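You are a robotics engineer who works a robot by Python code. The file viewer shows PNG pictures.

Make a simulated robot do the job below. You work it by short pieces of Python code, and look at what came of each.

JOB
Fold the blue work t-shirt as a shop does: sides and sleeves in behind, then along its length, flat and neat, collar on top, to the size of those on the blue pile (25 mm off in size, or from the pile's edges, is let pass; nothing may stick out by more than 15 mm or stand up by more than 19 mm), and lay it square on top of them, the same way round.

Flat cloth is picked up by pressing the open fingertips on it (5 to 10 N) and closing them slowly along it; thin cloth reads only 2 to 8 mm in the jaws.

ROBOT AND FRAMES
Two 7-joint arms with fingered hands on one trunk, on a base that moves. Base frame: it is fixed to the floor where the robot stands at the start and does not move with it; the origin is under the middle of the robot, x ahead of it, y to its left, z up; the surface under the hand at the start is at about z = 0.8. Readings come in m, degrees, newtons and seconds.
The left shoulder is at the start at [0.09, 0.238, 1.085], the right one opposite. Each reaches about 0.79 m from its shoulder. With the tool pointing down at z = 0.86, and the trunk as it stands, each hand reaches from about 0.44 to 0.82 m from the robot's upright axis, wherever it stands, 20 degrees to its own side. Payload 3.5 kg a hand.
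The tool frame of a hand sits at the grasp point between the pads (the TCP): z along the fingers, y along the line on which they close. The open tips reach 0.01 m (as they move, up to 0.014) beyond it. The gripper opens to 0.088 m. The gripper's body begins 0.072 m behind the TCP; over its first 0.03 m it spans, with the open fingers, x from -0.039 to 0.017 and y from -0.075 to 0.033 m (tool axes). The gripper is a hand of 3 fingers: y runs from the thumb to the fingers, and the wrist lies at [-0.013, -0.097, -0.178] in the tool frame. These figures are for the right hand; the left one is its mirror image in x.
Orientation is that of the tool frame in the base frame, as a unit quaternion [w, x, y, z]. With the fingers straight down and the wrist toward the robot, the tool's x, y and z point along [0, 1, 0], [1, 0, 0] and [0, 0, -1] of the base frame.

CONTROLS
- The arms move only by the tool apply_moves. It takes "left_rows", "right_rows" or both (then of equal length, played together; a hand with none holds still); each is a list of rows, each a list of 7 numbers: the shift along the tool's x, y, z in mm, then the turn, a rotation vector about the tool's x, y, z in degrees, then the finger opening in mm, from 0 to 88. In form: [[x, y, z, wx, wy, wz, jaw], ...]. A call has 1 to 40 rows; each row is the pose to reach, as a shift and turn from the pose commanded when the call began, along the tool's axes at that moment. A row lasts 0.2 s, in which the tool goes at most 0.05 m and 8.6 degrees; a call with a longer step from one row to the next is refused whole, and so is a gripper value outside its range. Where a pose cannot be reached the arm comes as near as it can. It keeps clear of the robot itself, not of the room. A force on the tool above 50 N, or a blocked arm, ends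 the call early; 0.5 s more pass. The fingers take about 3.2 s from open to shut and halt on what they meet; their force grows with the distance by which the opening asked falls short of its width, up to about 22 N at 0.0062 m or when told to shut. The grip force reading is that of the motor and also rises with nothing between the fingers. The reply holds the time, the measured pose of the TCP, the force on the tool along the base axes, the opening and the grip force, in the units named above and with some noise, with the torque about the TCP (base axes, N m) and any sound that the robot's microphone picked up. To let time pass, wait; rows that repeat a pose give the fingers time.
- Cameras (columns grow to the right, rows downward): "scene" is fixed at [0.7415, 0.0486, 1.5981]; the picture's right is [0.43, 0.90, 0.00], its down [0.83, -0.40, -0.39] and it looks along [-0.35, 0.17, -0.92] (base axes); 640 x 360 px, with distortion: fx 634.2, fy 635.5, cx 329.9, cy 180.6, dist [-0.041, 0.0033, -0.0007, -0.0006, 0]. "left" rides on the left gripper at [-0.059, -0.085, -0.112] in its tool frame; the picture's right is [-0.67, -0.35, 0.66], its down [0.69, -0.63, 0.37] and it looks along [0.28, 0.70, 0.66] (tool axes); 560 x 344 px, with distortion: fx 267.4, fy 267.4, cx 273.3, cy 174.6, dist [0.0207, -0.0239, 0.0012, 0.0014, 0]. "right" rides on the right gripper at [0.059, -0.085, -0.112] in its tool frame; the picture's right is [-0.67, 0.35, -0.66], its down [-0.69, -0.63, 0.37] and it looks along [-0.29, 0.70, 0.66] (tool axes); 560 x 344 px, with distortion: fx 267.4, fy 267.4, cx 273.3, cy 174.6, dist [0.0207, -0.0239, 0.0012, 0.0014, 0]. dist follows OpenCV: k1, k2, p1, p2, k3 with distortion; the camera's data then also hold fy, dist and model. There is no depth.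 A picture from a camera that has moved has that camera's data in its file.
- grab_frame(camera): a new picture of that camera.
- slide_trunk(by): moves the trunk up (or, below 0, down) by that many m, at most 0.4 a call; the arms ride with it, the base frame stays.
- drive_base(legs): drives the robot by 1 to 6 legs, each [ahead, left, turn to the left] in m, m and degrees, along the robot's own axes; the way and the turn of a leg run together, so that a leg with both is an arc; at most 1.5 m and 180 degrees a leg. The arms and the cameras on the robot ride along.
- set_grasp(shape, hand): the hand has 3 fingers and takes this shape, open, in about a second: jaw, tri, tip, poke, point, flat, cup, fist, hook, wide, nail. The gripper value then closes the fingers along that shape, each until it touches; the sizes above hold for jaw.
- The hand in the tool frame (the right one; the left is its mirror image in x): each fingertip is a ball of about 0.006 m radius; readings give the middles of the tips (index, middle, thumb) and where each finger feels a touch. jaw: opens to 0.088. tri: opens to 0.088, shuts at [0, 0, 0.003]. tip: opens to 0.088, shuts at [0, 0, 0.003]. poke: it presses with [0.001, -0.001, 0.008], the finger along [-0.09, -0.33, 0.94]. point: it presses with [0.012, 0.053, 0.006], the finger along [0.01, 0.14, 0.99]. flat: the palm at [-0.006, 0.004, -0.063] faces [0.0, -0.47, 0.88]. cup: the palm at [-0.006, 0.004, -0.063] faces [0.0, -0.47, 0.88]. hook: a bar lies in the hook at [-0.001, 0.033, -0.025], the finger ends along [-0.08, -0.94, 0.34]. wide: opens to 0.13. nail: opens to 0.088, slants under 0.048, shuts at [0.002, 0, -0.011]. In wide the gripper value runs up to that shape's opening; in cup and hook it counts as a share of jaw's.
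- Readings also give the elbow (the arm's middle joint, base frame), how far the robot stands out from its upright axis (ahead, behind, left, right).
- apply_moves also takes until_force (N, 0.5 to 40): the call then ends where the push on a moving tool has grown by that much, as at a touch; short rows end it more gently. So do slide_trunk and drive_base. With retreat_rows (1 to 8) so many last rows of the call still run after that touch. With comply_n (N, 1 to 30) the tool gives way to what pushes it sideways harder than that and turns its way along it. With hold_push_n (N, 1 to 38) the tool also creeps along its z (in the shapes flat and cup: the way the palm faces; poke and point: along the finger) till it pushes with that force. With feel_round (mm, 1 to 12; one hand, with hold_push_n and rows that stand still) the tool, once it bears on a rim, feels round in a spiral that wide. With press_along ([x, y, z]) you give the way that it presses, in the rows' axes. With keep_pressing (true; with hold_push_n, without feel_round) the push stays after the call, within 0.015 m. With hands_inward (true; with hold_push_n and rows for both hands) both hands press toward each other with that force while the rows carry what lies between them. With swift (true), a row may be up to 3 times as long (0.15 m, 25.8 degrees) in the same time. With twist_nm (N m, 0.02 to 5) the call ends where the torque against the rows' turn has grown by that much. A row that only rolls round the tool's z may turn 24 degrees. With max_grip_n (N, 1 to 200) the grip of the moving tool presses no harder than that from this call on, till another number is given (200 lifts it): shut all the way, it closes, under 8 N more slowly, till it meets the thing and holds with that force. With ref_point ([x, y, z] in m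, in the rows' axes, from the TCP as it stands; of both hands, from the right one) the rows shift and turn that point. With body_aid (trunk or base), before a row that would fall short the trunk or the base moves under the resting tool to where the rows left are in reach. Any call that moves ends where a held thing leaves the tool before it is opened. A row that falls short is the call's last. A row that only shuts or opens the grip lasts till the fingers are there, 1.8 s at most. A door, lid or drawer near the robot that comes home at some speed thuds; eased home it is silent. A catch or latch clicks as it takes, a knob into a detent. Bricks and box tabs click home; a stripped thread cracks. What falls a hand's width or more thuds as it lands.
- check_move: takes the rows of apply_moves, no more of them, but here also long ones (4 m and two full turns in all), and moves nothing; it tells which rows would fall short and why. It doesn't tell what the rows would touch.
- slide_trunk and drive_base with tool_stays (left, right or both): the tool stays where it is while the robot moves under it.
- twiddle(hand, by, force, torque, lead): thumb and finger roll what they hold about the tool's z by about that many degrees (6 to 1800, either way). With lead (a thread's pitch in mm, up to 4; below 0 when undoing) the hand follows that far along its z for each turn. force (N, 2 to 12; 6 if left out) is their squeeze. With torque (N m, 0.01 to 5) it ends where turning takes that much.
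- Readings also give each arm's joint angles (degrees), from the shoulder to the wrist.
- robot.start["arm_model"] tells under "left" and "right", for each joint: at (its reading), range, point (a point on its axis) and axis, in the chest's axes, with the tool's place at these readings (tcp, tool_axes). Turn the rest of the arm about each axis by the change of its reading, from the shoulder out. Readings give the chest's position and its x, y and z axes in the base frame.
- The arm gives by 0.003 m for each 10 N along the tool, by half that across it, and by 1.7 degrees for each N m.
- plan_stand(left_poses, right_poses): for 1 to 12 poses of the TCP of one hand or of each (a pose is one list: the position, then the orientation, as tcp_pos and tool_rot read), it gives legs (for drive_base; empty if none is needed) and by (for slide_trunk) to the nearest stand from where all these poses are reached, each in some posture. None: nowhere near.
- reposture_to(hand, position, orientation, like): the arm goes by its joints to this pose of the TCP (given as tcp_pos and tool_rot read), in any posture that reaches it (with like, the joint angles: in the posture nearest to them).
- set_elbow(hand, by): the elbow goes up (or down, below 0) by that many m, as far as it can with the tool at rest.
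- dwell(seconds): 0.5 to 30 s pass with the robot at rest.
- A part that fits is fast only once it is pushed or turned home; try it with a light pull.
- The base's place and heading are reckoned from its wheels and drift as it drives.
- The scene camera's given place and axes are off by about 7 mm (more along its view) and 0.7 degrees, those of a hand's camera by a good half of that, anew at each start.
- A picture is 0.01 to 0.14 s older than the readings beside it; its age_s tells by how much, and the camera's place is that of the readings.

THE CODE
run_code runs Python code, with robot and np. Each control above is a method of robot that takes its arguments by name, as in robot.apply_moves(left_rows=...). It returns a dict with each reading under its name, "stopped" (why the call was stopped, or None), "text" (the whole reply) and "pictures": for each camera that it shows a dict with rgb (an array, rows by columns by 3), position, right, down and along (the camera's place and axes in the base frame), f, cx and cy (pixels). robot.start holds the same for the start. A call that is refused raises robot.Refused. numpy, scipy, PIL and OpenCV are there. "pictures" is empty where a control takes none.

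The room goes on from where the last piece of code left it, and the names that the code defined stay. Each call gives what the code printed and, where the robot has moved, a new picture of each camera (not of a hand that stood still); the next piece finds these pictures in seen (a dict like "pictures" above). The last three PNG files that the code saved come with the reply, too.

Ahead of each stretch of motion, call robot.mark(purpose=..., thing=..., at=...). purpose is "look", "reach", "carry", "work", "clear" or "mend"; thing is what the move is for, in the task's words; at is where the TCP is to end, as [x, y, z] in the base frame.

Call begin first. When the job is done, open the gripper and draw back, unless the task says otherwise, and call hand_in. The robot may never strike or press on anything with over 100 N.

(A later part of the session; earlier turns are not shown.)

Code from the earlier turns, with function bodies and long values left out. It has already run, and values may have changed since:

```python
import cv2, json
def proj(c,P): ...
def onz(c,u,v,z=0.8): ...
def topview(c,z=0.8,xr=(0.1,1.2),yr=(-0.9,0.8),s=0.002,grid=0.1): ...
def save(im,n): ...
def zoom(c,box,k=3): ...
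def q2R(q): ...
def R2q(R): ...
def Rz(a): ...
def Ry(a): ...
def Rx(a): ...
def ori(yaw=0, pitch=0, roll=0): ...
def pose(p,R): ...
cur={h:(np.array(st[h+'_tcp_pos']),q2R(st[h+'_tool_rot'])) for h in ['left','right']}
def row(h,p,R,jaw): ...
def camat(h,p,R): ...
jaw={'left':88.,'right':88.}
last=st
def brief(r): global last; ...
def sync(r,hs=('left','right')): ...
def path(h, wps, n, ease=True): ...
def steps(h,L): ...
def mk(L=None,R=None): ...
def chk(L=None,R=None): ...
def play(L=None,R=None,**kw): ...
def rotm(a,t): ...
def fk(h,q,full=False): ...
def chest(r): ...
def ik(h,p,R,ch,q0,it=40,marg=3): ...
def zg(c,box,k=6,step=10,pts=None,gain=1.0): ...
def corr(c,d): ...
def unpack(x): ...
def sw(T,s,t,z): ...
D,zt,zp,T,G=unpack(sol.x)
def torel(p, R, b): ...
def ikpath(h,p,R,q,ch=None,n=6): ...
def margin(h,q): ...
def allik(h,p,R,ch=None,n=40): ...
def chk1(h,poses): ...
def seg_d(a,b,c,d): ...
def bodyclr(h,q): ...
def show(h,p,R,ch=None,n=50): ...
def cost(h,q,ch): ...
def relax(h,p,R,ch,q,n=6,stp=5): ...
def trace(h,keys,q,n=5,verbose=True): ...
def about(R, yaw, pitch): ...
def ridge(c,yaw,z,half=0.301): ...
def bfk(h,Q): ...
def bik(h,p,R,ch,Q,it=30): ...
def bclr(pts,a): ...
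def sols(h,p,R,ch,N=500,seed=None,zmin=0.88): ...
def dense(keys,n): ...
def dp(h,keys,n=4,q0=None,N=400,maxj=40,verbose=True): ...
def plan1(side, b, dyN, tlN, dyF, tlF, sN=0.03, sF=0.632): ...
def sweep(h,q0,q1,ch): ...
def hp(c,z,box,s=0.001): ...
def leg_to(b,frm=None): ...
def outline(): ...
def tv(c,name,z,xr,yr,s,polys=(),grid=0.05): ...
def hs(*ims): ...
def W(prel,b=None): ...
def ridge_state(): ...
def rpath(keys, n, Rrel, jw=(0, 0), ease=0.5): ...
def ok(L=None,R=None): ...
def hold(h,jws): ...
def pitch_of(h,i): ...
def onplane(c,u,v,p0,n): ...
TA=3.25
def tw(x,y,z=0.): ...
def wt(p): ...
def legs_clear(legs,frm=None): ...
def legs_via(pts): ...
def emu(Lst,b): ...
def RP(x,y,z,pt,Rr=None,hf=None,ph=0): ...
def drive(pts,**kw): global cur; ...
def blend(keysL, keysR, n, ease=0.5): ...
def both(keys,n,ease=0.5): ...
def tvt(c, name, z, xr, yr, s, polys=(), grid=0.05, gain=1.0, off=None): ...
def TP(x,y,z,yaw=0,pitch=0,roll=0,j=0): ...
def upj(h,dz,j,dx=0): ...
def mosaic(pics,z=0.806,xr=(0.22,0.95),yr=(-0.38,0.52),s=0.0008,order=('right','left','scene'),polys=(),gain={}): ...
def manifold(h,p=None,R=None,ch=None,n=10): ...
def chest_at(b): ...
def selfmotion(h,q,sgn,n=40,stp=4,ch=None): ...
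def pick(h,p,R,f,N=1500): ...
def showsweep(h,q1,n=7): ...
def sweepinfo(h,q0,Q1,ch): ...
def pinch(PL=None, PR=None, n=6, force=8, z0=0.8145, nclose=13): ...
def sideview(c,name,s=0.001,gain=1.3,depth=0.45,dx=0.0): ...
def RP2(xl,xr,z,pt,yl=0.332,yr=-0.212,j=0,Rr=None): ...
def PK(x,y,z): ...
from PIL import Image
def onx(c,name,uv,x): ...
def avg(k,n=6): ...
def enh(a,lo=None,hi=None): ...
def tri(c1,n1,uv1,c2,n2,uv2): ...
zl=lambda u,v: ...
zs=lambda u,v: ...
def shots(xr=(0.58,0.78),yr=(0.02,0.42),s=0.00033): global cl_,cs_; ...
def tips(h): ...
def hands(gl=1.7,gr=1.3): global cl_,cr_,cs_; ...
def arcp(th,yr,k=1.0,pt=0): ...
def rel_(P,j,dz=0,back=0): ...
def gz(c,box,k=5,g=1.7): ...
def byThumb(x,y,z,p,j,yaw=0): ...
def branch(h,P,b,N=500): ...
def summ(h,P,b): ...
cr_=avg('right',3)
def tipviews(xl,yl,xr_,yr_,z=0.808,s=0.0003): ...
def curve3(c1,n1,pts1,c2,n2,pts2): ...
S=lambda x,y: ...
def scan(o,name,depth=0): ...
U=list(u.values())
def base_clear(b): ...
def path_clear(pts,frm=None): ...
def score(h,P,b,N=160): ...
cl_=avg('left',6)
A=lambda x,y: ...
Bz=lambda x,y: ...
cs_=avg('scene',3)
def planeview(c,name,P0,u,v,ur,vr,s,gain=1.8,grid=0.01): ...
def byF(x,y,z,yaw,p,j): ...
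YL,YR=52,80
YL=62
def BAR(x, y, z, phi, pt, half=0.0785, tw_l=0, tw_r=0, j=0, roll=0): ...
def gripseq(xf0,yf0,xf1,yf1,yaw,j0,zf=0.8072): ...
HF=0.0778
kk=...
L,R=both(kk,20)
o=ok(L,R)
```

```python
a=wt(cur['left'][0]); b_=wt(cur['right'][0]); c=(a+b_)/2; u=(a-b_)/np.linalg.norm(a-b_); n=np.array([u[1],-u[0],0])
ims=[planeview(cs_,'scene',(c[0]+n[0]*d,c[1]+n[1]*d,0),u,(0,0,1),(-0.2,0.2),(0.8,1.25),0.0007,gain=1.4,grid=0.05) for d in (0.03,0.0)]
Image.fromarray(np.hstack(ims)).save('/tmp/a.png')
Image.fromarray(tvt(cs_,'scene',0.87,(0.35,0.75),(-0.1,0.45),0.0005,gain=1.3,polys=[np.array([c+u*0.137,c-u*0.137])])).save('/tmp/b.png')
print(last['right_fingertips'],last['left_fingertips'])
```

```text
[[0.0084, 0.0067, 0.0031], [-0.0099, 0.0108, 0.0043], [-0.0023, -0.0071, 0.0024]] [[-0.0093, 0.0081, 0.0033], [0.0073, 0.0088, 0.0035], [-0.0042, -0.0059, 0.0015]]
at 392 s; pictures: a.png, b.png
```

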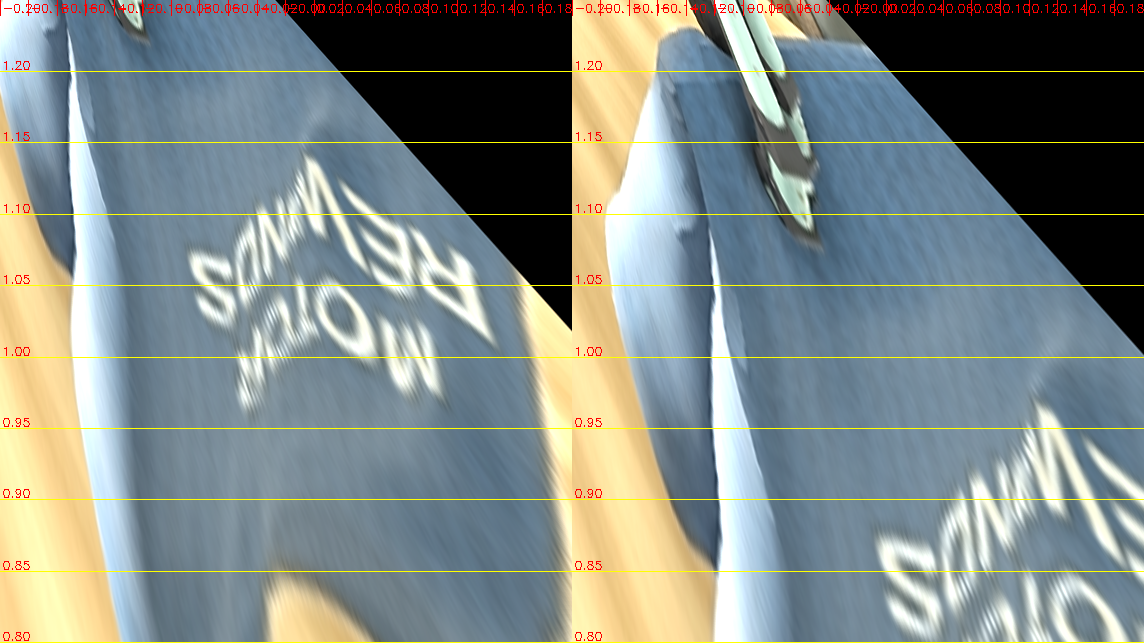

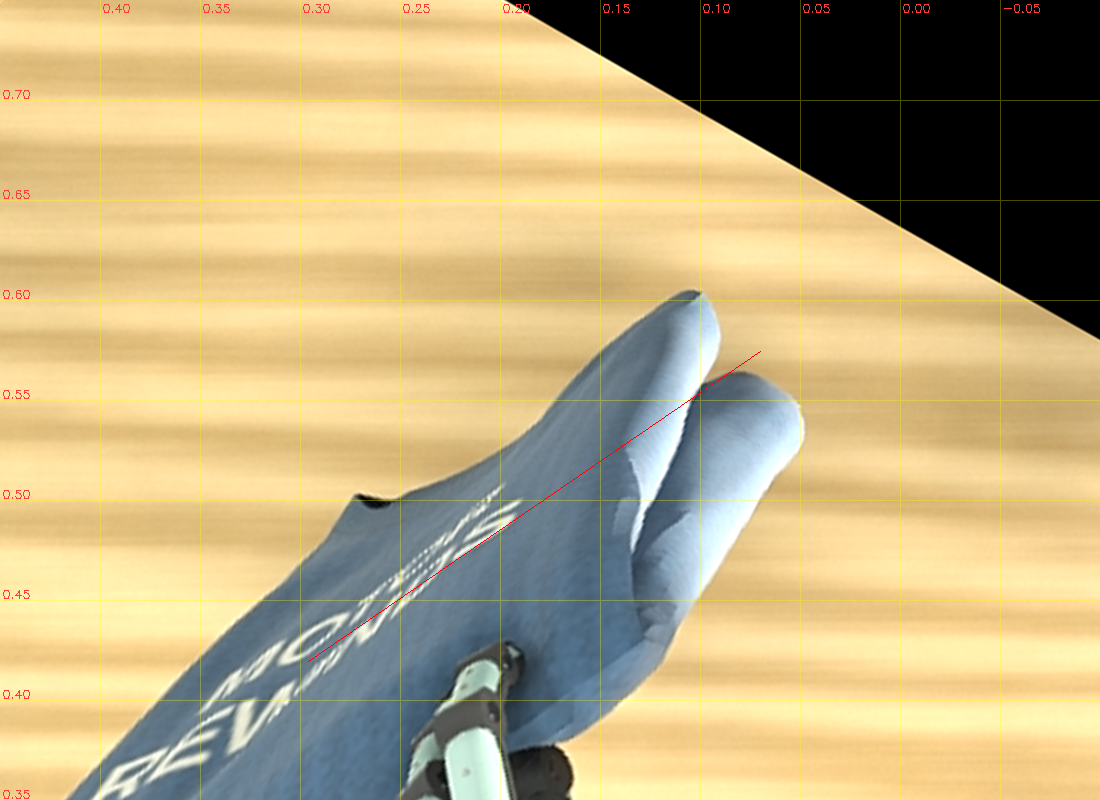

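```python
cc=corr(cs_,D['scene']); p,Rm=cur['right']
im=gz(cs_,(260,40,380,160),8,1.4)
for t in last['right_fingertips']:
    q=proj(cc,(p+Rm@np.array(t))[None])[0]; cv2.circle(im,(int((q[0]-260+0.5)*8),int((q[1]-40+0.5)*8)),int(634*0.006/0.45*8),(255,0,0),1)
Image.fromarray(im).save('/tmp/a.png')
def LAY(x,z,pt,y=-0.517,phi=-89,tl=18,tr=8,**k): return BAR(x,y,z,phi,pt,HF,tw_l=tl,tw_r=tr,**k)
for bx in (0.0,-0.03):
    B=tuple(tw(bx,-0.517,0)[:2])+(3.5,); print('base',np.round(B,3),round(base_clear(B),3))
    for x,z,pt in [(0.84,1.16,55),(0.82,1.15,50),(0.72,1.09,45),(0.60,0.985,35),(0.515,0.885,25),(0.493,0.85,25),(0.493,0.85,15)]:
        K=LAY(x,z,pt); print(x,z,pt,'L',summ('left',K[0],B)); print('             R',summ('right',K[1],B))
```

```text
base [ 0.029 -0.516  3.5  ] 0.056
0.84 1.16 55 L m27/42 [ 94   4  15  43 -12 -36  18] el[ 0.41 -0.34  1.06]
             R m26/40 [ 95   3  17  41 -22 -35  35] el[ 0.42 -0.65  1.07]
0.82 1.15 50 L m26/51 [ 91   3  13  52  -4 -48  18] el[ 0.4  -0.33  1.05]
             R m25/50 [ 91   2  15  51 -12 -48  32] el[ 0.42 -0.65  1.05]
0.72 1.09 45 L m54/54 [ 82  37 -42  90  30 -78  72] el[ 0.39 -0.18  1.04]
             R m55/55 [ 83  36 -43  89  28 -81  86] el[ 0.43 -0.81  1.04]
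0.6 0.985 35 L m27/28 [ 78  48 -58 117  42 -99 101] el[ 0.36 -0.12  1.04]
             R m28/29 [  79   47  -59  116   43 -105  114] el[ 0.41 -0.87  1.04]
0.515 0.885 25 L m15/17 [  79   51  -76  129   47 -108  122] el[ 0.36 -0.11  1.04]
             R m16/19 [  81   49  -78  128   50 -114  137] el[ 0.41 -0.87  1.04]
0.493 0.85 25 L m14/16 [  81   50  -87  130   43 -110  132] el[ 0.36 -0.12  1.04]
             R m15/17 [  83   47  -88  129   47 -116  146] el[ 0.41 -0.86  1.04]
0.493 0.85 15 L m16/18 [  80   51  -79  128   54 -104  123] el[ 0.36 -0.11  1.04]
             R m17/19 [  83   49  -82  127   58 -110  137] el[ 0.41 -0.87  1.05]
base [-1.00e-03 -5.18e-01  3.50e+00] 0.086
0.84 1.16 55 L none
             R none
0.82 1.15 50 L m29/30 [100   6  15  32 -11 -35  19] el[ 0.38 -0.34  1.1 ]
             R m27/27 [101   6  15  29 -20 -35  38] el[ 0.4  -0.66  1.1 ]
0.72 1.09 45 L m56/63 [ 83  33 -40  81  27 -71  67] el[ 0.36 -0.2   1.04]
             R m55/64 [ 84  32 -40  79  24 -74  80] el[ 0.4  -0.79  1.04]
0.6 0.985 35 L m33/35 [ 79  47 -58 111  40 -93  96] el[ 0.34 -0.13  1.04]
             R m34/36 [ 80  46 -59 110  41 -97 110] el[ 0.38 -0.86  1.04]
0.515 0.885 25 L m21/23 [  79   50  -75  123   45 -101  116] el[ 0.33 -0.12  1.04]
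             R m22/24 [  81   49  -77  122   47 -106  131] el[ 0.38 -0.87  1.04]
0.493 0.85 25 L m19/22 [  81   50  -84  125   40 -102  125] el[ 0.33 -0.12  1.04]
             R m21/23 [  82   48  -86  123   44 -108  140] el[ 0.38 -0.87  1.04]
0.493 0.85 15 L m22/24 [ 81  50 -78 122  52 -97 117] el[ 0.33 -0.12  1.04]
             R m23/25 [  82   48  -80  121   55 -103  130] el[ 0.38 -0.87  1.04]
at 392 s; pictures: a.png
```

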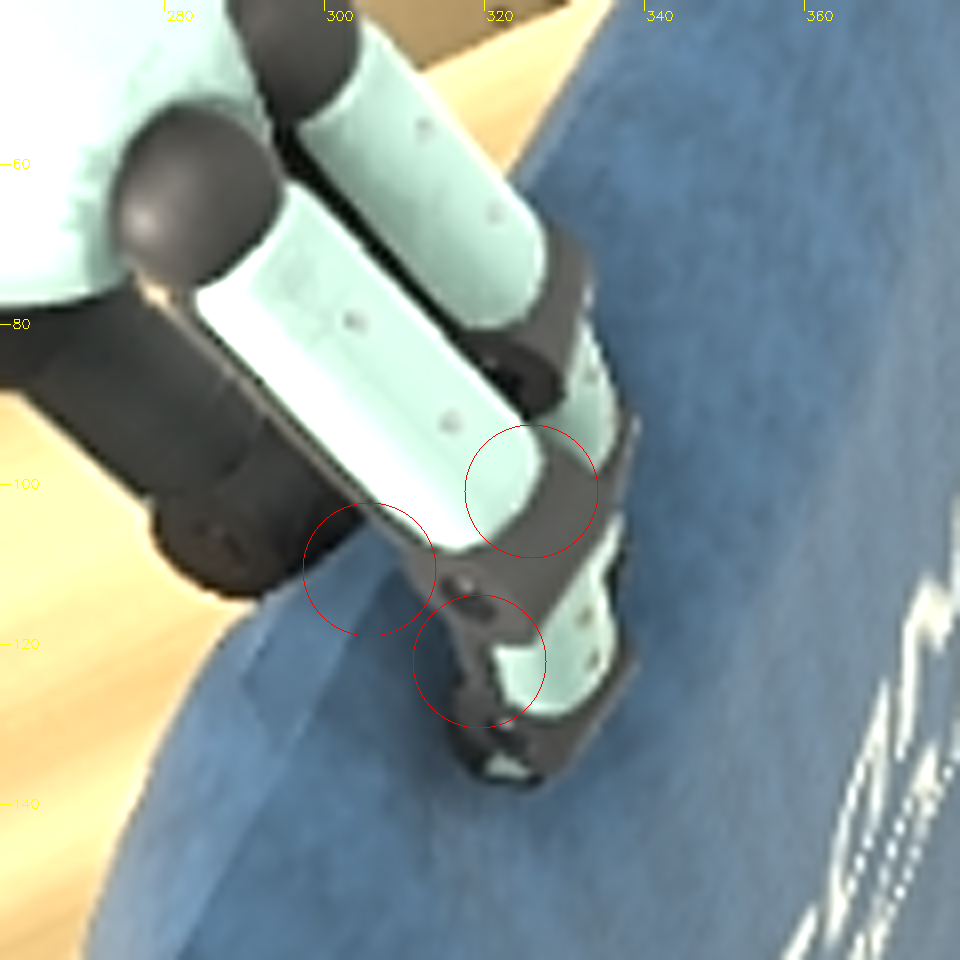

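```python
BP=(0.027,-0.516,3.8)
pts=[(-0.045,-0.22,26),(-0.045,-0.42,8),BP]; print(path_clear(pts),legs_clear(legs_via(pts)))
if min(path_clear(pts))>0.02:
    r=drive(pts)
    print(wt(cur['left'][0]),wt(cur['right'][0]))
hands(gr=1.5)
```

```text
[np.float64(0.014), np.float64(0.049), np.float64(0.059)] (np.float64(0.03), (np.float64(0.027), np.float64(-0.516), 3.8))
at 392 s; pictures: a.png
```

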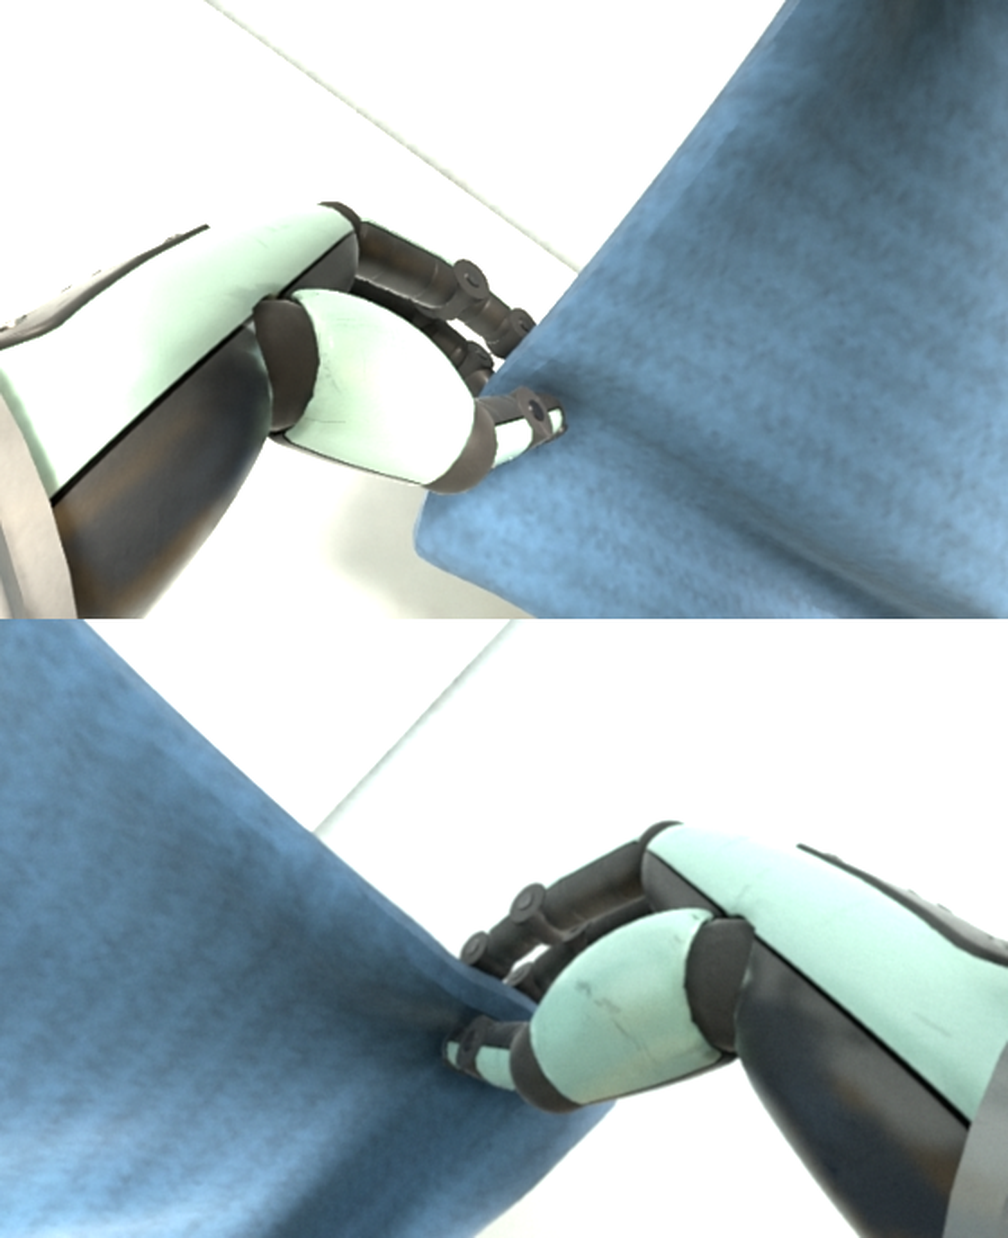

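```python
pts=[(-0.06,-0.20,30),(-0.05,-0.42,9),BP]; print(path_clear(pts),legs_clear(legs_via(pts)))
if min(path_clear(pts))>0.03:
    r=drive(pts)
    print(wt(cur['left'][0]),wt(cur['right'][0]))
hands(gr=1.5)
```

```text
[np.float64(0.037), np.float64(0.056), np.float64(0.059)] (np.float64(0.03), (np.float64(0.027), np.float64(-0.516), 3.8))
t 395.8 stopped None
left [0.6013, -0.406, 1.1887] F [-2.4, -1.3, 2.5] w 0.0051 g 22.1 J [106.8, 55.9, -52.9, 112.8, 77.3, -107.9, 97.6] elb [0.356, -0.134, 1.185]
right [0.613, -0.5623, 1.189] F [-0.1, 0.5, -1.5] w 0.0034 g 21.9 J [113.0, 55.9, -61.0, 111.7, 79.1, -109.6, 114.0] elb [0.398, -0.863, 1.209]
  | robot x, y, heading: [0.0279, -0.5291, 3.6]
  | chest position: [0.0647, -0.5228, 1.0898]
  | stops so far: 1
[ 0.57731564 -0.43943639  1.1887    ] [ 0.58013574 -0.59614832  1.189     ]
at 399 s; pictures: scene, right, left, a.png
```

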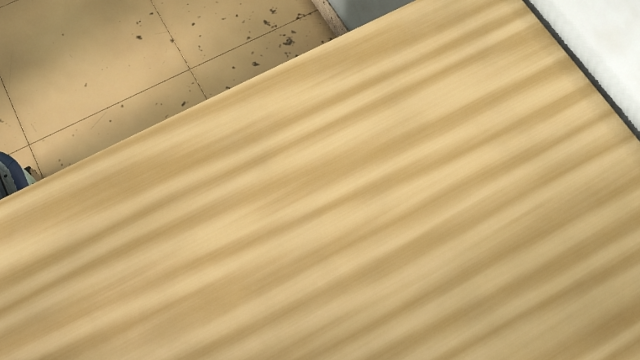

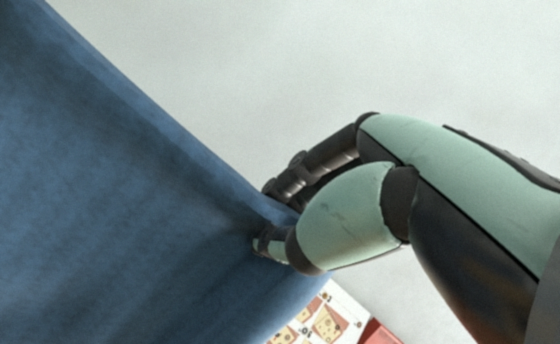

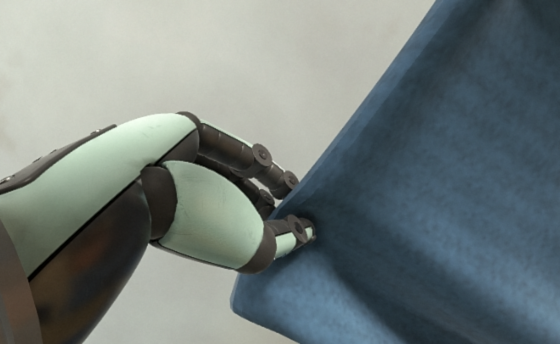

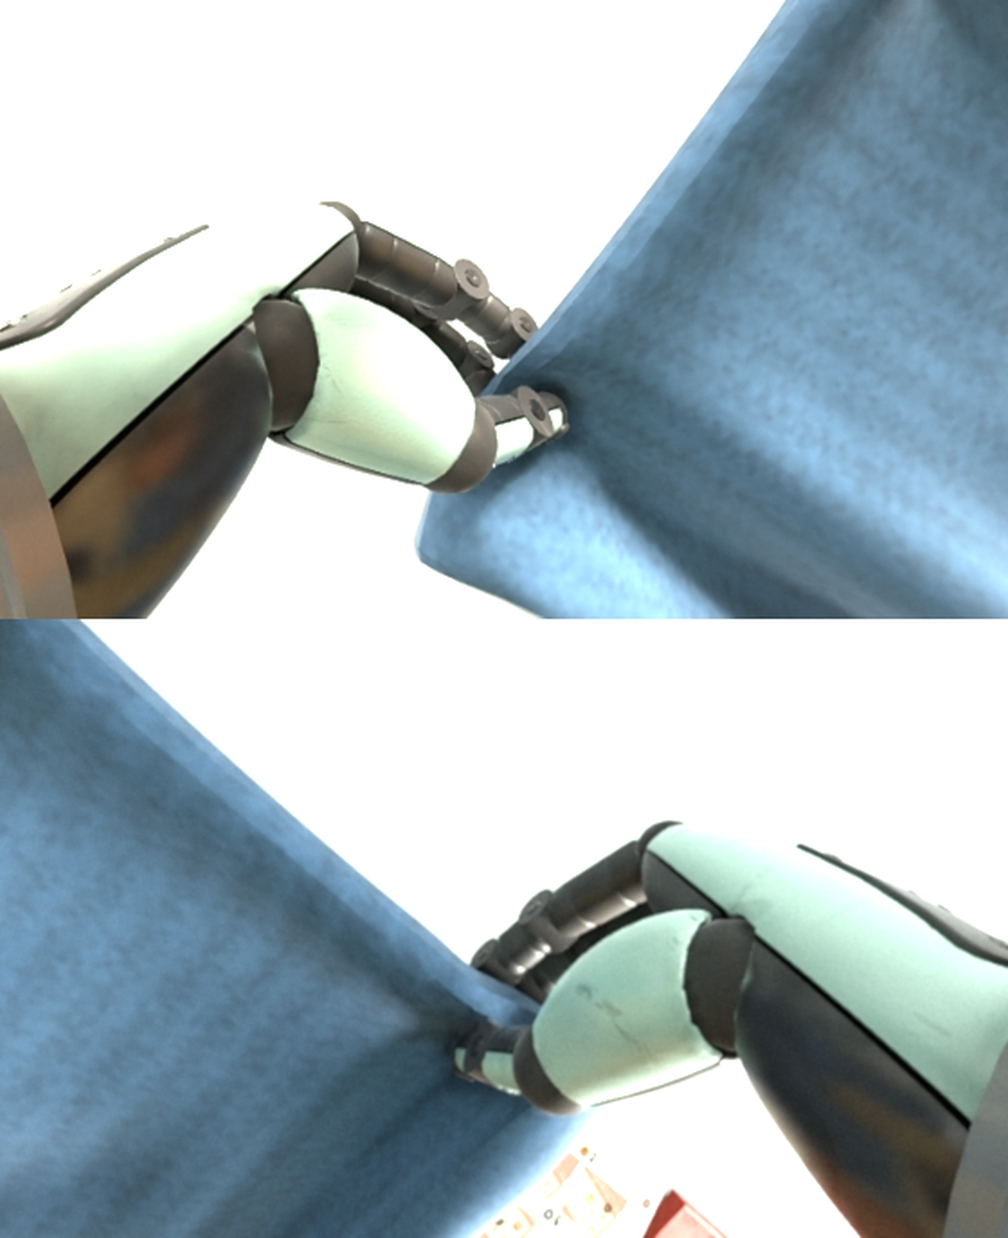

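```python
P1_,P2_=U[5][1],U[6][1]; h=lambda x,y:(x/2.5-0.3,y/2.5-0.3)
print('card bottom left',tri(P1_,'right',h(557,265),P2_,'right',h(660,422)))
print('card bottom right',tri(P1_,'right',h(757,310),P2_,'right',h(757,310))[1], wt(onz(corr(P1_,D['right']),*h(757,310),0.80)))
print('pile NR',tri(P1_,'right',h(641,560),P2_,'right',h(308,713)))
print('pile FR',tri(P1_,'right',h(525,258),P2_,'right',h(643,360)))
print('neck R',tri(P1_,'right',h(456,226),P2_,'right',h(623,272)))
print('neck L',tri(P1_,'right',h(290,187),P2_,'right',h(546,68)))
print('grey NR',tri(P1_,'right',h(662,600),P2_,'right',h(256,830)))
print('grey FR',tri(P1_,'right',h(487,120),P2_,'right',h(727,310)))
c1=corr(P1_,D['right'])
for uv in [(610,120),(662,0)]:
    for z in (0.9,0.95,1.0,1.05): print(uv,z,wt(onz(c1,*h(*uv),z)).round(3))
print('top right',tri(P1_,'right',h(855,125),cr_,'right',(330,279)))
print('box corner',tri(P1_,'right',h(857,128),cr_,'right',(374,317)))
Image.fromarray(gz(cr_,(250,250,420,344),6,1.0)).save('/tmp/a.png')
```

```text
card bottom left (array([ 0.8164, -0.7174,  0.8083]), np.float64(0.0031))
card bottom right 0.0402 [ 0.82844127 -1.15272193  0.8       ]
pile NR (array([ 0.4679, -0.6521,  0.8324]), np.float64(0.0023))
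pile FR (array([ 0.792 , -0.6473,  0.8315]), np.float64(0.0016))
neck R (array([ 0.8209, -0.5837,  0.8222]), np.float64(0.002))
neck L (array([ 0.816 , -0.4371,  0.8226]), np.float64(0.0011))
grey NR (array([ 0.4327, -0.6911,  0.8044]), np.float64(0.0008))
grey FR (array([ 1.0217, -0.6974,  0.8018]), np.float64(0.0007))
(610, 120) 0.9 [ 0.973 -0.791  0.9  ]
(610, 120) 0.95 [ 0.888 -0.706  0.95 ]
(610, 120) 1.0 [ 0.802 -0.621  1.   ]
(610, 120) 1.05 [ 0.716 -0.535  1.05 ]
(662, 0) 0.9 [ 1.391 -1.114  0.9  ]
(662, 0) 0.95 [ 1.243 -0.981  0.95 ]
(662, 0) 1.0 [ 1.096 -0.848  1.   ]
(662, 0) 1.05 [ 0.948 -0.715  1.05 ]
top right (array([ 0.7624, -0.8074,  1.1298]), np.float64(0.0026))
box corner (array([ 0.9923, -1.1897,  1.0585]), np.float64(0.0004))
at 399 s; pictures: a.png
```

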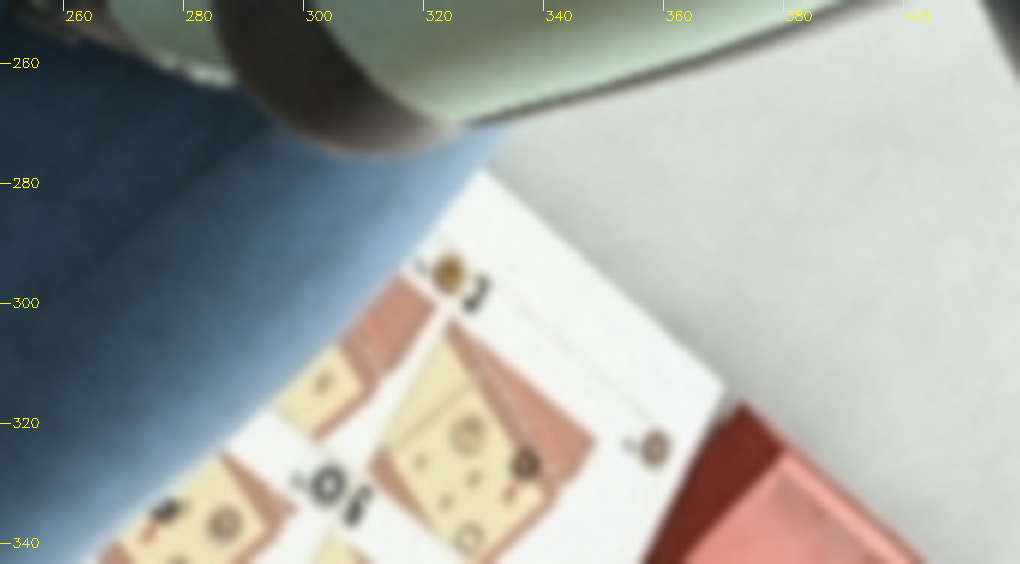

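```python
sync(last); jaw['left']=jaw['right']=0
k1=[LAY(0.70,1.19,44,y=-0.514),LAY(0.79,1.183,51,y=-0.512),LAY(0.822,1.168,53,y=-0.511)]
L,R=both(k1,15,ease=0.9); o=ok(L,R); print(o,steps('left',L))
if o=='OK':
    r=play(L,R)
    k2=[LAY(0.812,1.148,52,y=-0.511),LAY(0.78,1.123,50,y=-0.5115),LAY(0.72,1.078,46,y=-0.5125),LAY(0.655,1.028,40,y=-0.5135),LAY(0.60,0.98,33,y=-0.5145)]
    L,R=both(k2,22); o=ok(L,R); print(o,steps('left',L))
    if o=='OK' and not r['stopped']: r=play(L,R)
hands(gr=1.3,gl=1.5)
```

```text
OK (np.float64(0.023632629602169872), np.float64(1.7991102073026113))
t 402.6 stopped None
left [0.8444, -0.3868, 1.1684] F [-1.8, -0.7, 0.5] w 0.0051 g 21.4 J [102.9, 34.2, -59.4, 54.6, 26.2, -47.6, 70.0] elb [0.403, -0.23, 1.135]
right [0.8557, -0.5406, 1.1681] F [0.5, -0.8, -1.9] w 0.0031 g 22.0 J [107.6, 31.9, -69.2, 51.4, 26.9, -51.4, 91.4] elb [0.436, -0.751, 1.152]
  | left joints allow a turn about the tool's z of: [20.0, -40.0]
  | right joints allow a turn about the tool's z of: [40.0, -30.0]
  | robot x, y, heading: [0.0278, -0.5289, 3.6]
  | chest position: [0.0657, -0.5228, 1.0902]
  | stops so far: 1
OK (np.float64(0.016908333287737044), np.float64(1.2815650343062894))
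t 409.1 stopped None
left [0.6232, -0.4029, 0.98] F [-0.6, -1.6, 1.7] w 0.0051 g 22.0 J [76.8, 48.6, -56.0, 118.0, 44.0, -99.4, 99.0] elb [0.356, -0.124, 1.032]
right [0.6347, -0.5581, 0.9802] F [0.5, 0.2, -0.7] w 0.0031 g 22.1 J [83.8, 47.9, -63.8, 116.1, 48.0, -104.7, 118.1] elb [0.415, -0.867, 1.059]
  | left joints allow a turn about the tool's z of: [290.0, -50.0]
  | right joints allow a turn about the tool's z of: [40.0, -70.0]
  | robot x, y, heading: [0.0277, -0.5289, 3.6]
  | chest position: [0.065, -0.5228, 1.0891]
  | stops so far: 1
at 409 s; pictures: scene, right, left, a.png
```

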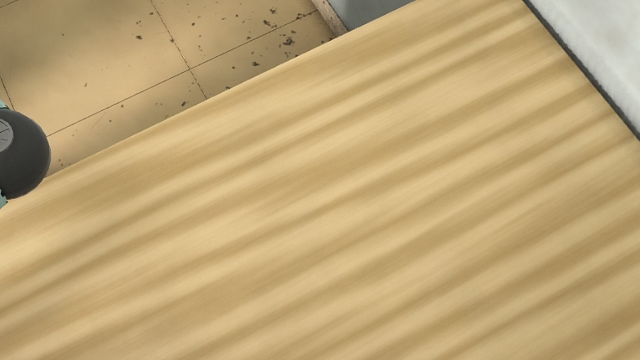

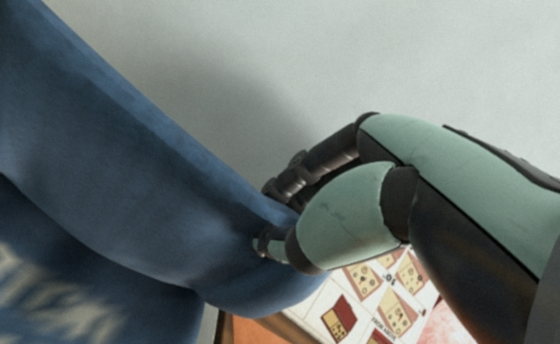

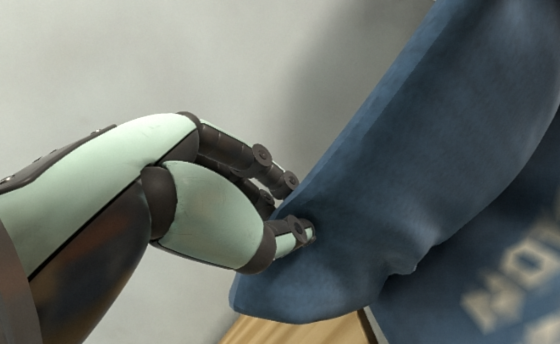

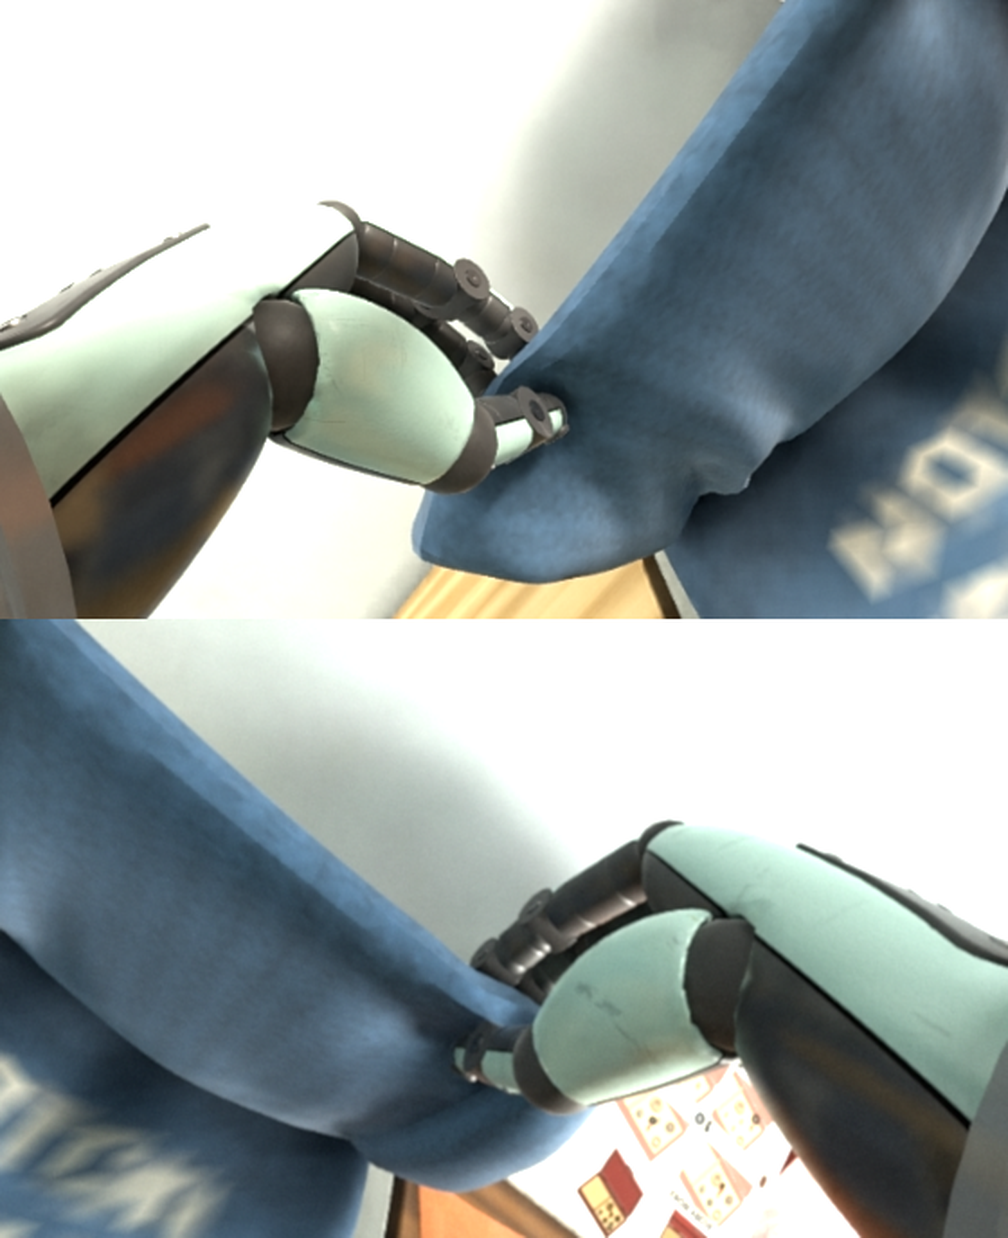

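```python
import inspect
hands()
```

```text
at 409 s; pictures: a.png
```

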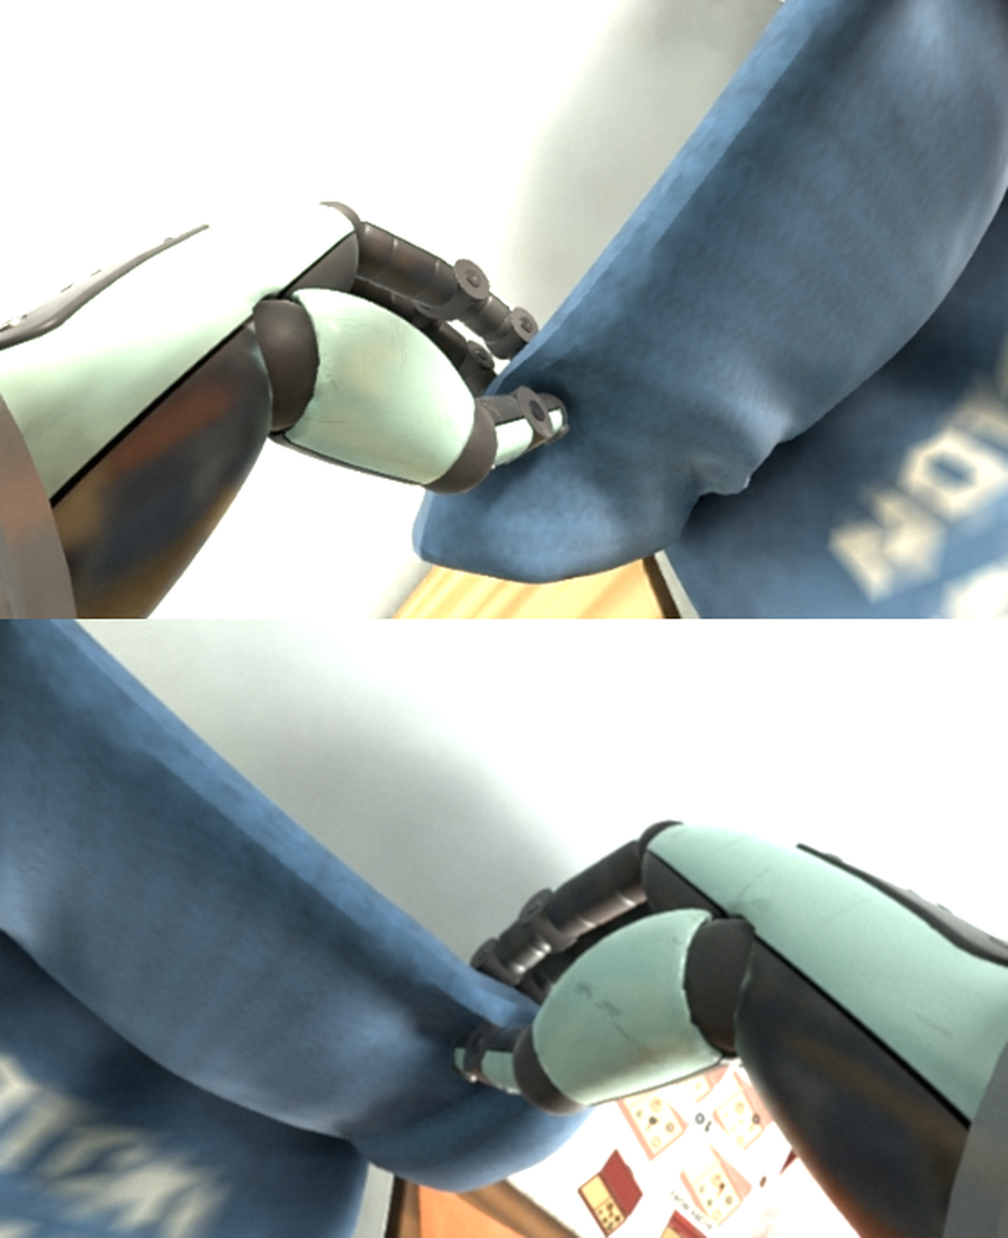

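```python
print(last['text'][:1800])
for k in [LAY(0.552,0.93,29,y=-0.515),LAY(0.52,0.89,25,y=-0.516),LAY(0.495,0.855,25),LAY(0.495,0.855,35),LAY(0.495,0.855,45)]:
    print([ (wt(a[0]).round(3), (Rz(TA).T@a[1][:,2]).round(2),(Rz(TA).T@a[1][:,1]).round(2)) for a in k])
L,R=both([LAY(0.552,0.93,29,y=-0.515),LAY(0.52,0.89,25,y=-0.516)],9); print(ok(L,R))
```

```text
time_s: 409.1
left_tcp_pos: [0.6232, -0.4029, 0.98]
left_tool_rot: [0.164, 0.705, 0.648, 0.239]
left_force: [-0.6, -1.6, 1.7]
left_wrist_torque: [-0.26, 0.43, 0.35]
left_width: 0.0051
left_grip_force: 22.0
left_shape: jaw
left_fingertips: [[-0.0093, 0.0081, 0.0033], [0.0073, 0.0088, 0.0035], [-0.0042, -0.0059, 0.0015]]
left_joint angles: [76.8, 48.6, -56.0, 118.0, 44.0, -99.4, 99.0]
left_elbow: [0.356, -0.124, 1.032]
right_tcp_pos: [0.6347, -0.5581, 0.9802]
right_tool_rot: [0.185, 0.663, 0.694, 0.213]
right_force: [0.5, 0.2, -0.7]
right_wrist_torque: [0.09, -0.07, 0.06]
right_width: 0.0031
right_grip_force: 22.1
right_shape: jaw
right_fingertips: [[0.0052, 0.0069, 0.0024], [-0.0109, 0.0114, 0.0036], [-0.0053, -0.0062, 0.0019]]
right_joint angles: [83.8, 47.9, -63.8, 116.1, 48.0, -104.7, 118.1]
right_elbow: [0.415, -0.867, 1.059]
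left joints allow a turn about the tool's z of: [290.0, -50.0]
right joints allow a turn about the tool's z of: [40.0, -70.0]
trunk travel left (down, up): [-0.171, 0.284]
robot x, y, heading: [0.0277, -0.5289, 3.6]
stands out: [0.63, 0.26, 0.44, 0.43]
chest position: [0.065, -0.5228, 1.0891]
chest axes: [[0.9743, 0.0619, -0.2166], [-0.0635, 0.998, -0.0001], [0.2161, 0.0138, 0.9763]]
stops so far: 1
[(array([ 0.551, -0.437,  0.93 ]), array([ 0.49,  0.04, -0.87]), array([ 0.87, -0.15,  0.48])), (array([ 0.553, -0.593,  0.93 ]), array([ 0.48,  0.02, -0.87]), array([ 0.87, -0.02,  0.48]))]
[(array([ 0.519, -0.438,  0.89 ]), array([ 0.42,  0.04, -0.9 ]), array([ 0.9 , -0.15,  0.41])), (array([ 0.521, -0.594,  0.89 ]), array([ 0.42,  0.01, -0.91]), array([ 0.91, -0.02,  0.42]))]
[(array([ 0.494, -0.439,  0.855]), array([ 0.42,  0.04, -0.9 ]), array([ 0.9 , -0.15,  0.41])), (array([ 0.496, -0.595,  0.855]), array([ 0.42,  0.01, -0.91]), array([ 0.91, -0.02,  0.42]))]
[(array([ 0.494, -0.439,  0.855]), array([ 0.58,  0.05, -0.82]), array([ 0.81, -0.16,  0.56])), (array([ 0.496, -0.595,  0.855]), array([ 0.57,  0.02, -0.82]), array([ 0.82, -0.02,  0.57]))]
[(array([ 0.494, -0.439,  0.855]), array([ 0.71,  0.05, -0.7 ]), array([ 0.7 , -0.16,  0.69])), (array([ 0.496, -0.595,  0.855]), array([ 0.71,  0.02, -0.71]), array([ 0.71, -0.02,  0.71]))]
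OK
at 409 s; pictures: scene
```

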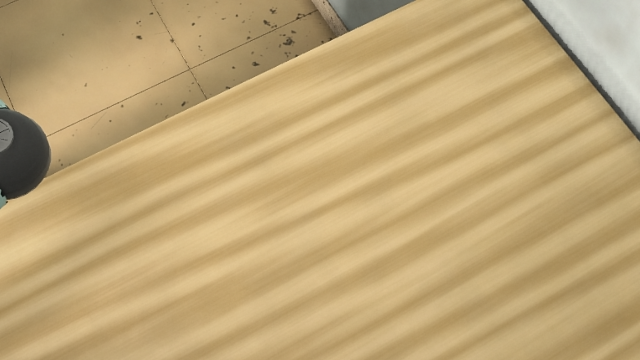

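```python
for p in (25,30,35,40,45,50):
    L,R=both([LAY(0.552,0.93,(33+p)/2,y=-0.515),LAY(0.52,0.89,p,y=-0.516),LAY(0.495,0.858,p)],12); print(p,ok(L,R))
```

```text
25 OK
30 OK
35 OK
40 OK
45 OK
50 OK
at 409 s; pictures: scene
```

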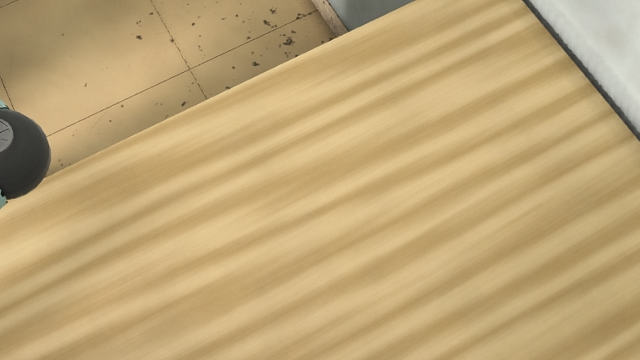

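```python
robot.mark(purpose='carry',thing='blue work t-shirt',at=[float(v) for v in tw(0.495,-0.517,0.858)])
L,R=both([LAY(0.556,0.935,29,y=-0.515),LAY(0.522,0.895,27,y=-0.516)],9); print(ok(L,R),steps('left',L))
r=play(L,R); hands()
PILE=[(0.466,-0.384),(0.468,-0.652),(0.792,-0.647),(0.818,-0.584),(0.818,-0.437),(0.785,-0.377)]
a=tvt(cl_,'left',0.832,(0.40,0.70),(-0.70,-0.33),0.0007,polys=[PILE],gain=1.6,grid=0.05)
b=tvt(cr_,'right',0.832,(0.40,0.70),(-0.70,-0.33),0.0007,polys=[PILE],gain=1.4,grid=0.05)
Image.fromarray(np.hstack([a,b])).save('/tmp/b.png')
```

```text
OK (np.float64(0.01592861599638229), np.float64(0.9691556812393632))
t 411.4 stopped None
left [0.5449, -0.4088, 0.895] F [-0.5, -1.3, 2.5] w 0.0051 g 22.2 J [65.4, 46.7, -60.2, 129.0, 42.1, -110.3, 108.8] elb [0.331, -0.118, 0.978]
right [0.5564, -0.5635, 0.8958] F [0.2, 0.5, -1.1] w 0.0031 g 22.3 J [73.4, 45.8, -68.8, 127.3, 47.3, -117.5, 130.3] elb [0.4, -0.874, 1.006]
  | left joints allow a turn about the tool's z of: [290.0, -50.0]
  | right joints allow a turn about the tool's z of: [70.0, -90.0]
  | robot x, y, heading: [0.0278, -0.5289, 3.6]
  | chest position: [0.0637, -0.5228, 1.0902]
  | stops so far: 1
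at 412 s; pictures: scene, right, left, a.png, b.png
```

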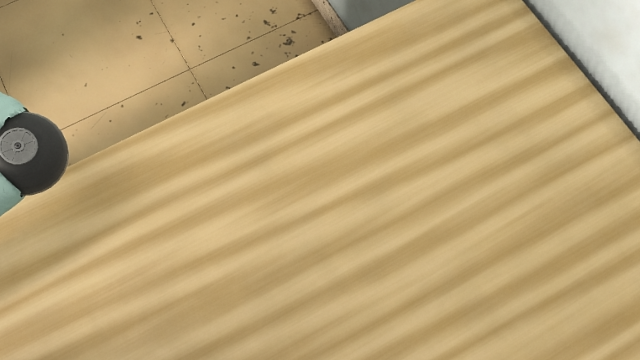

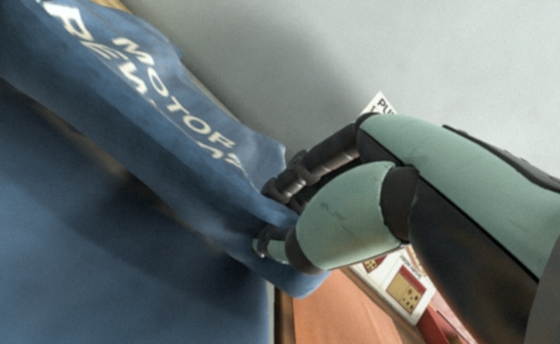

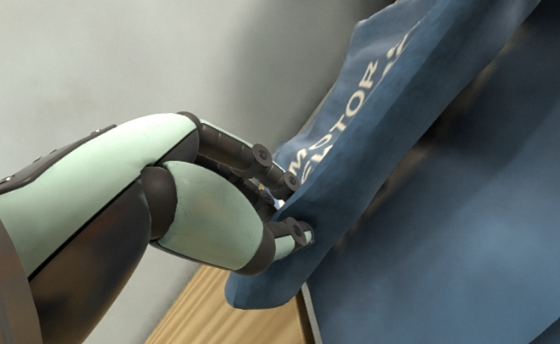

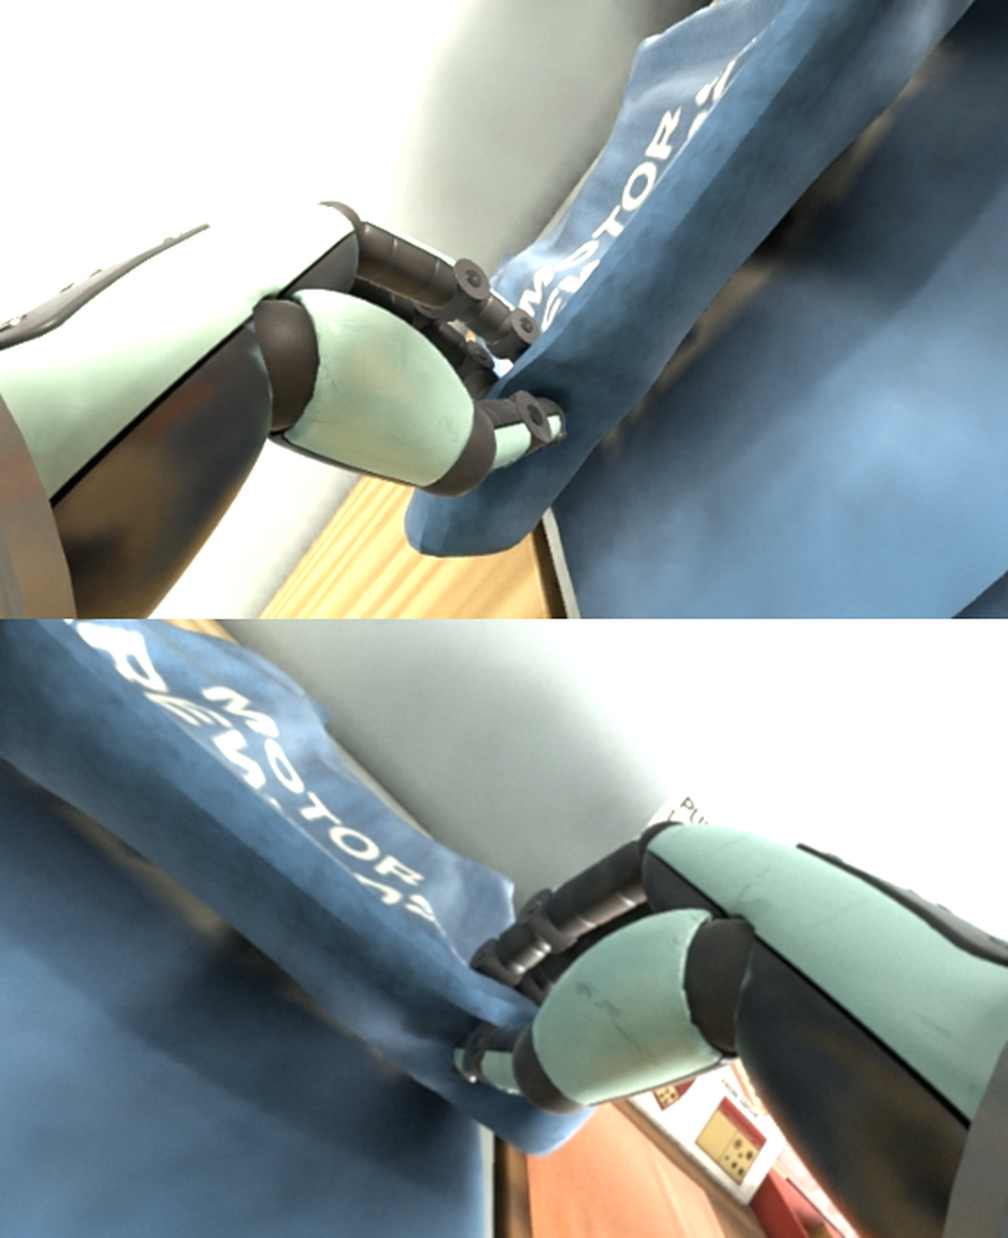

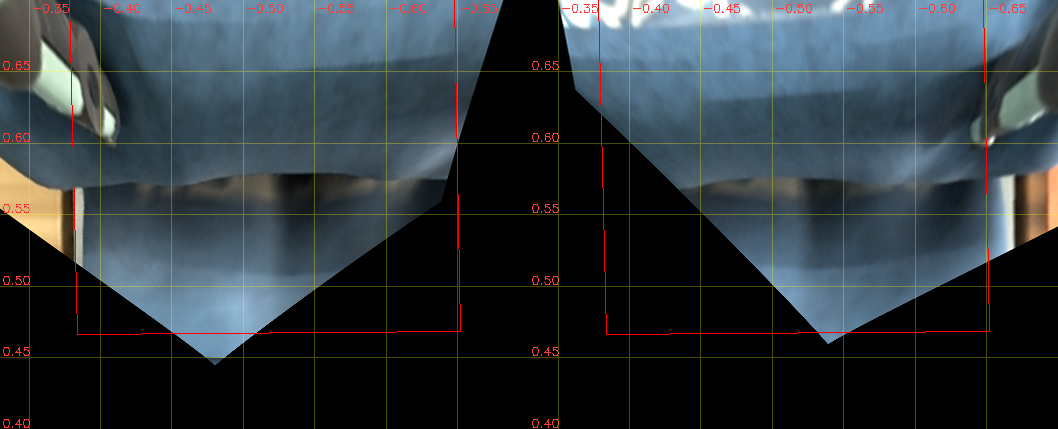

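```python
print(wt(cl_['position']),wt(cr_['position']))
a=tvt(cl_,'left',0.80,(0.42,0.70),(-0.48,-0.28),0.0004,polys=[PILE],gain=1.6,grid=0.02)
b=tvt(cr_,'right',0.80,(0.42,0.70),(-0.78,-0.58),0.0004,polys=[PILE],gain=1.4,grid=0.02)
Image.fromarray(np.hstack([a,b])).save('/tmp/b.png')
a=tvt(cl_,'left',0.852,(0.55,0.95),(-0.72,-0.32),0.0007,polys=[PILE],gain=1.6,grid=0.05)
b=tvt(cr_,'right',0.852,(0.55,0.95),(-0.72,-0.32),0.0007,polys=[PILE],gain=1.4,grid=0.05)
Image.fromarray(np.hstack([a,b])).save('/tmp/c.png')
print(D)
```

```text
[ 0.38847305 -0.48951092  0.9503    ] [ 0.39884995 -0.5360741   0.9588    ]
{'scene': array([ 0.00680062, -0.00030933, -0.00386305,  0.0034721 , -0.01383891,
       -0.01060344]), 'left': array([-0.00420273,  0.0003964 ,  0.00174863,  0.00103288,  0.00476578,
        0.00943056]), 'right': array([0.00038216, 0.00174282, 0.00642519, 0.00205596, 0.00123373,
       0.00181163])}
at 412 s; pictures: b.png, c.png
```

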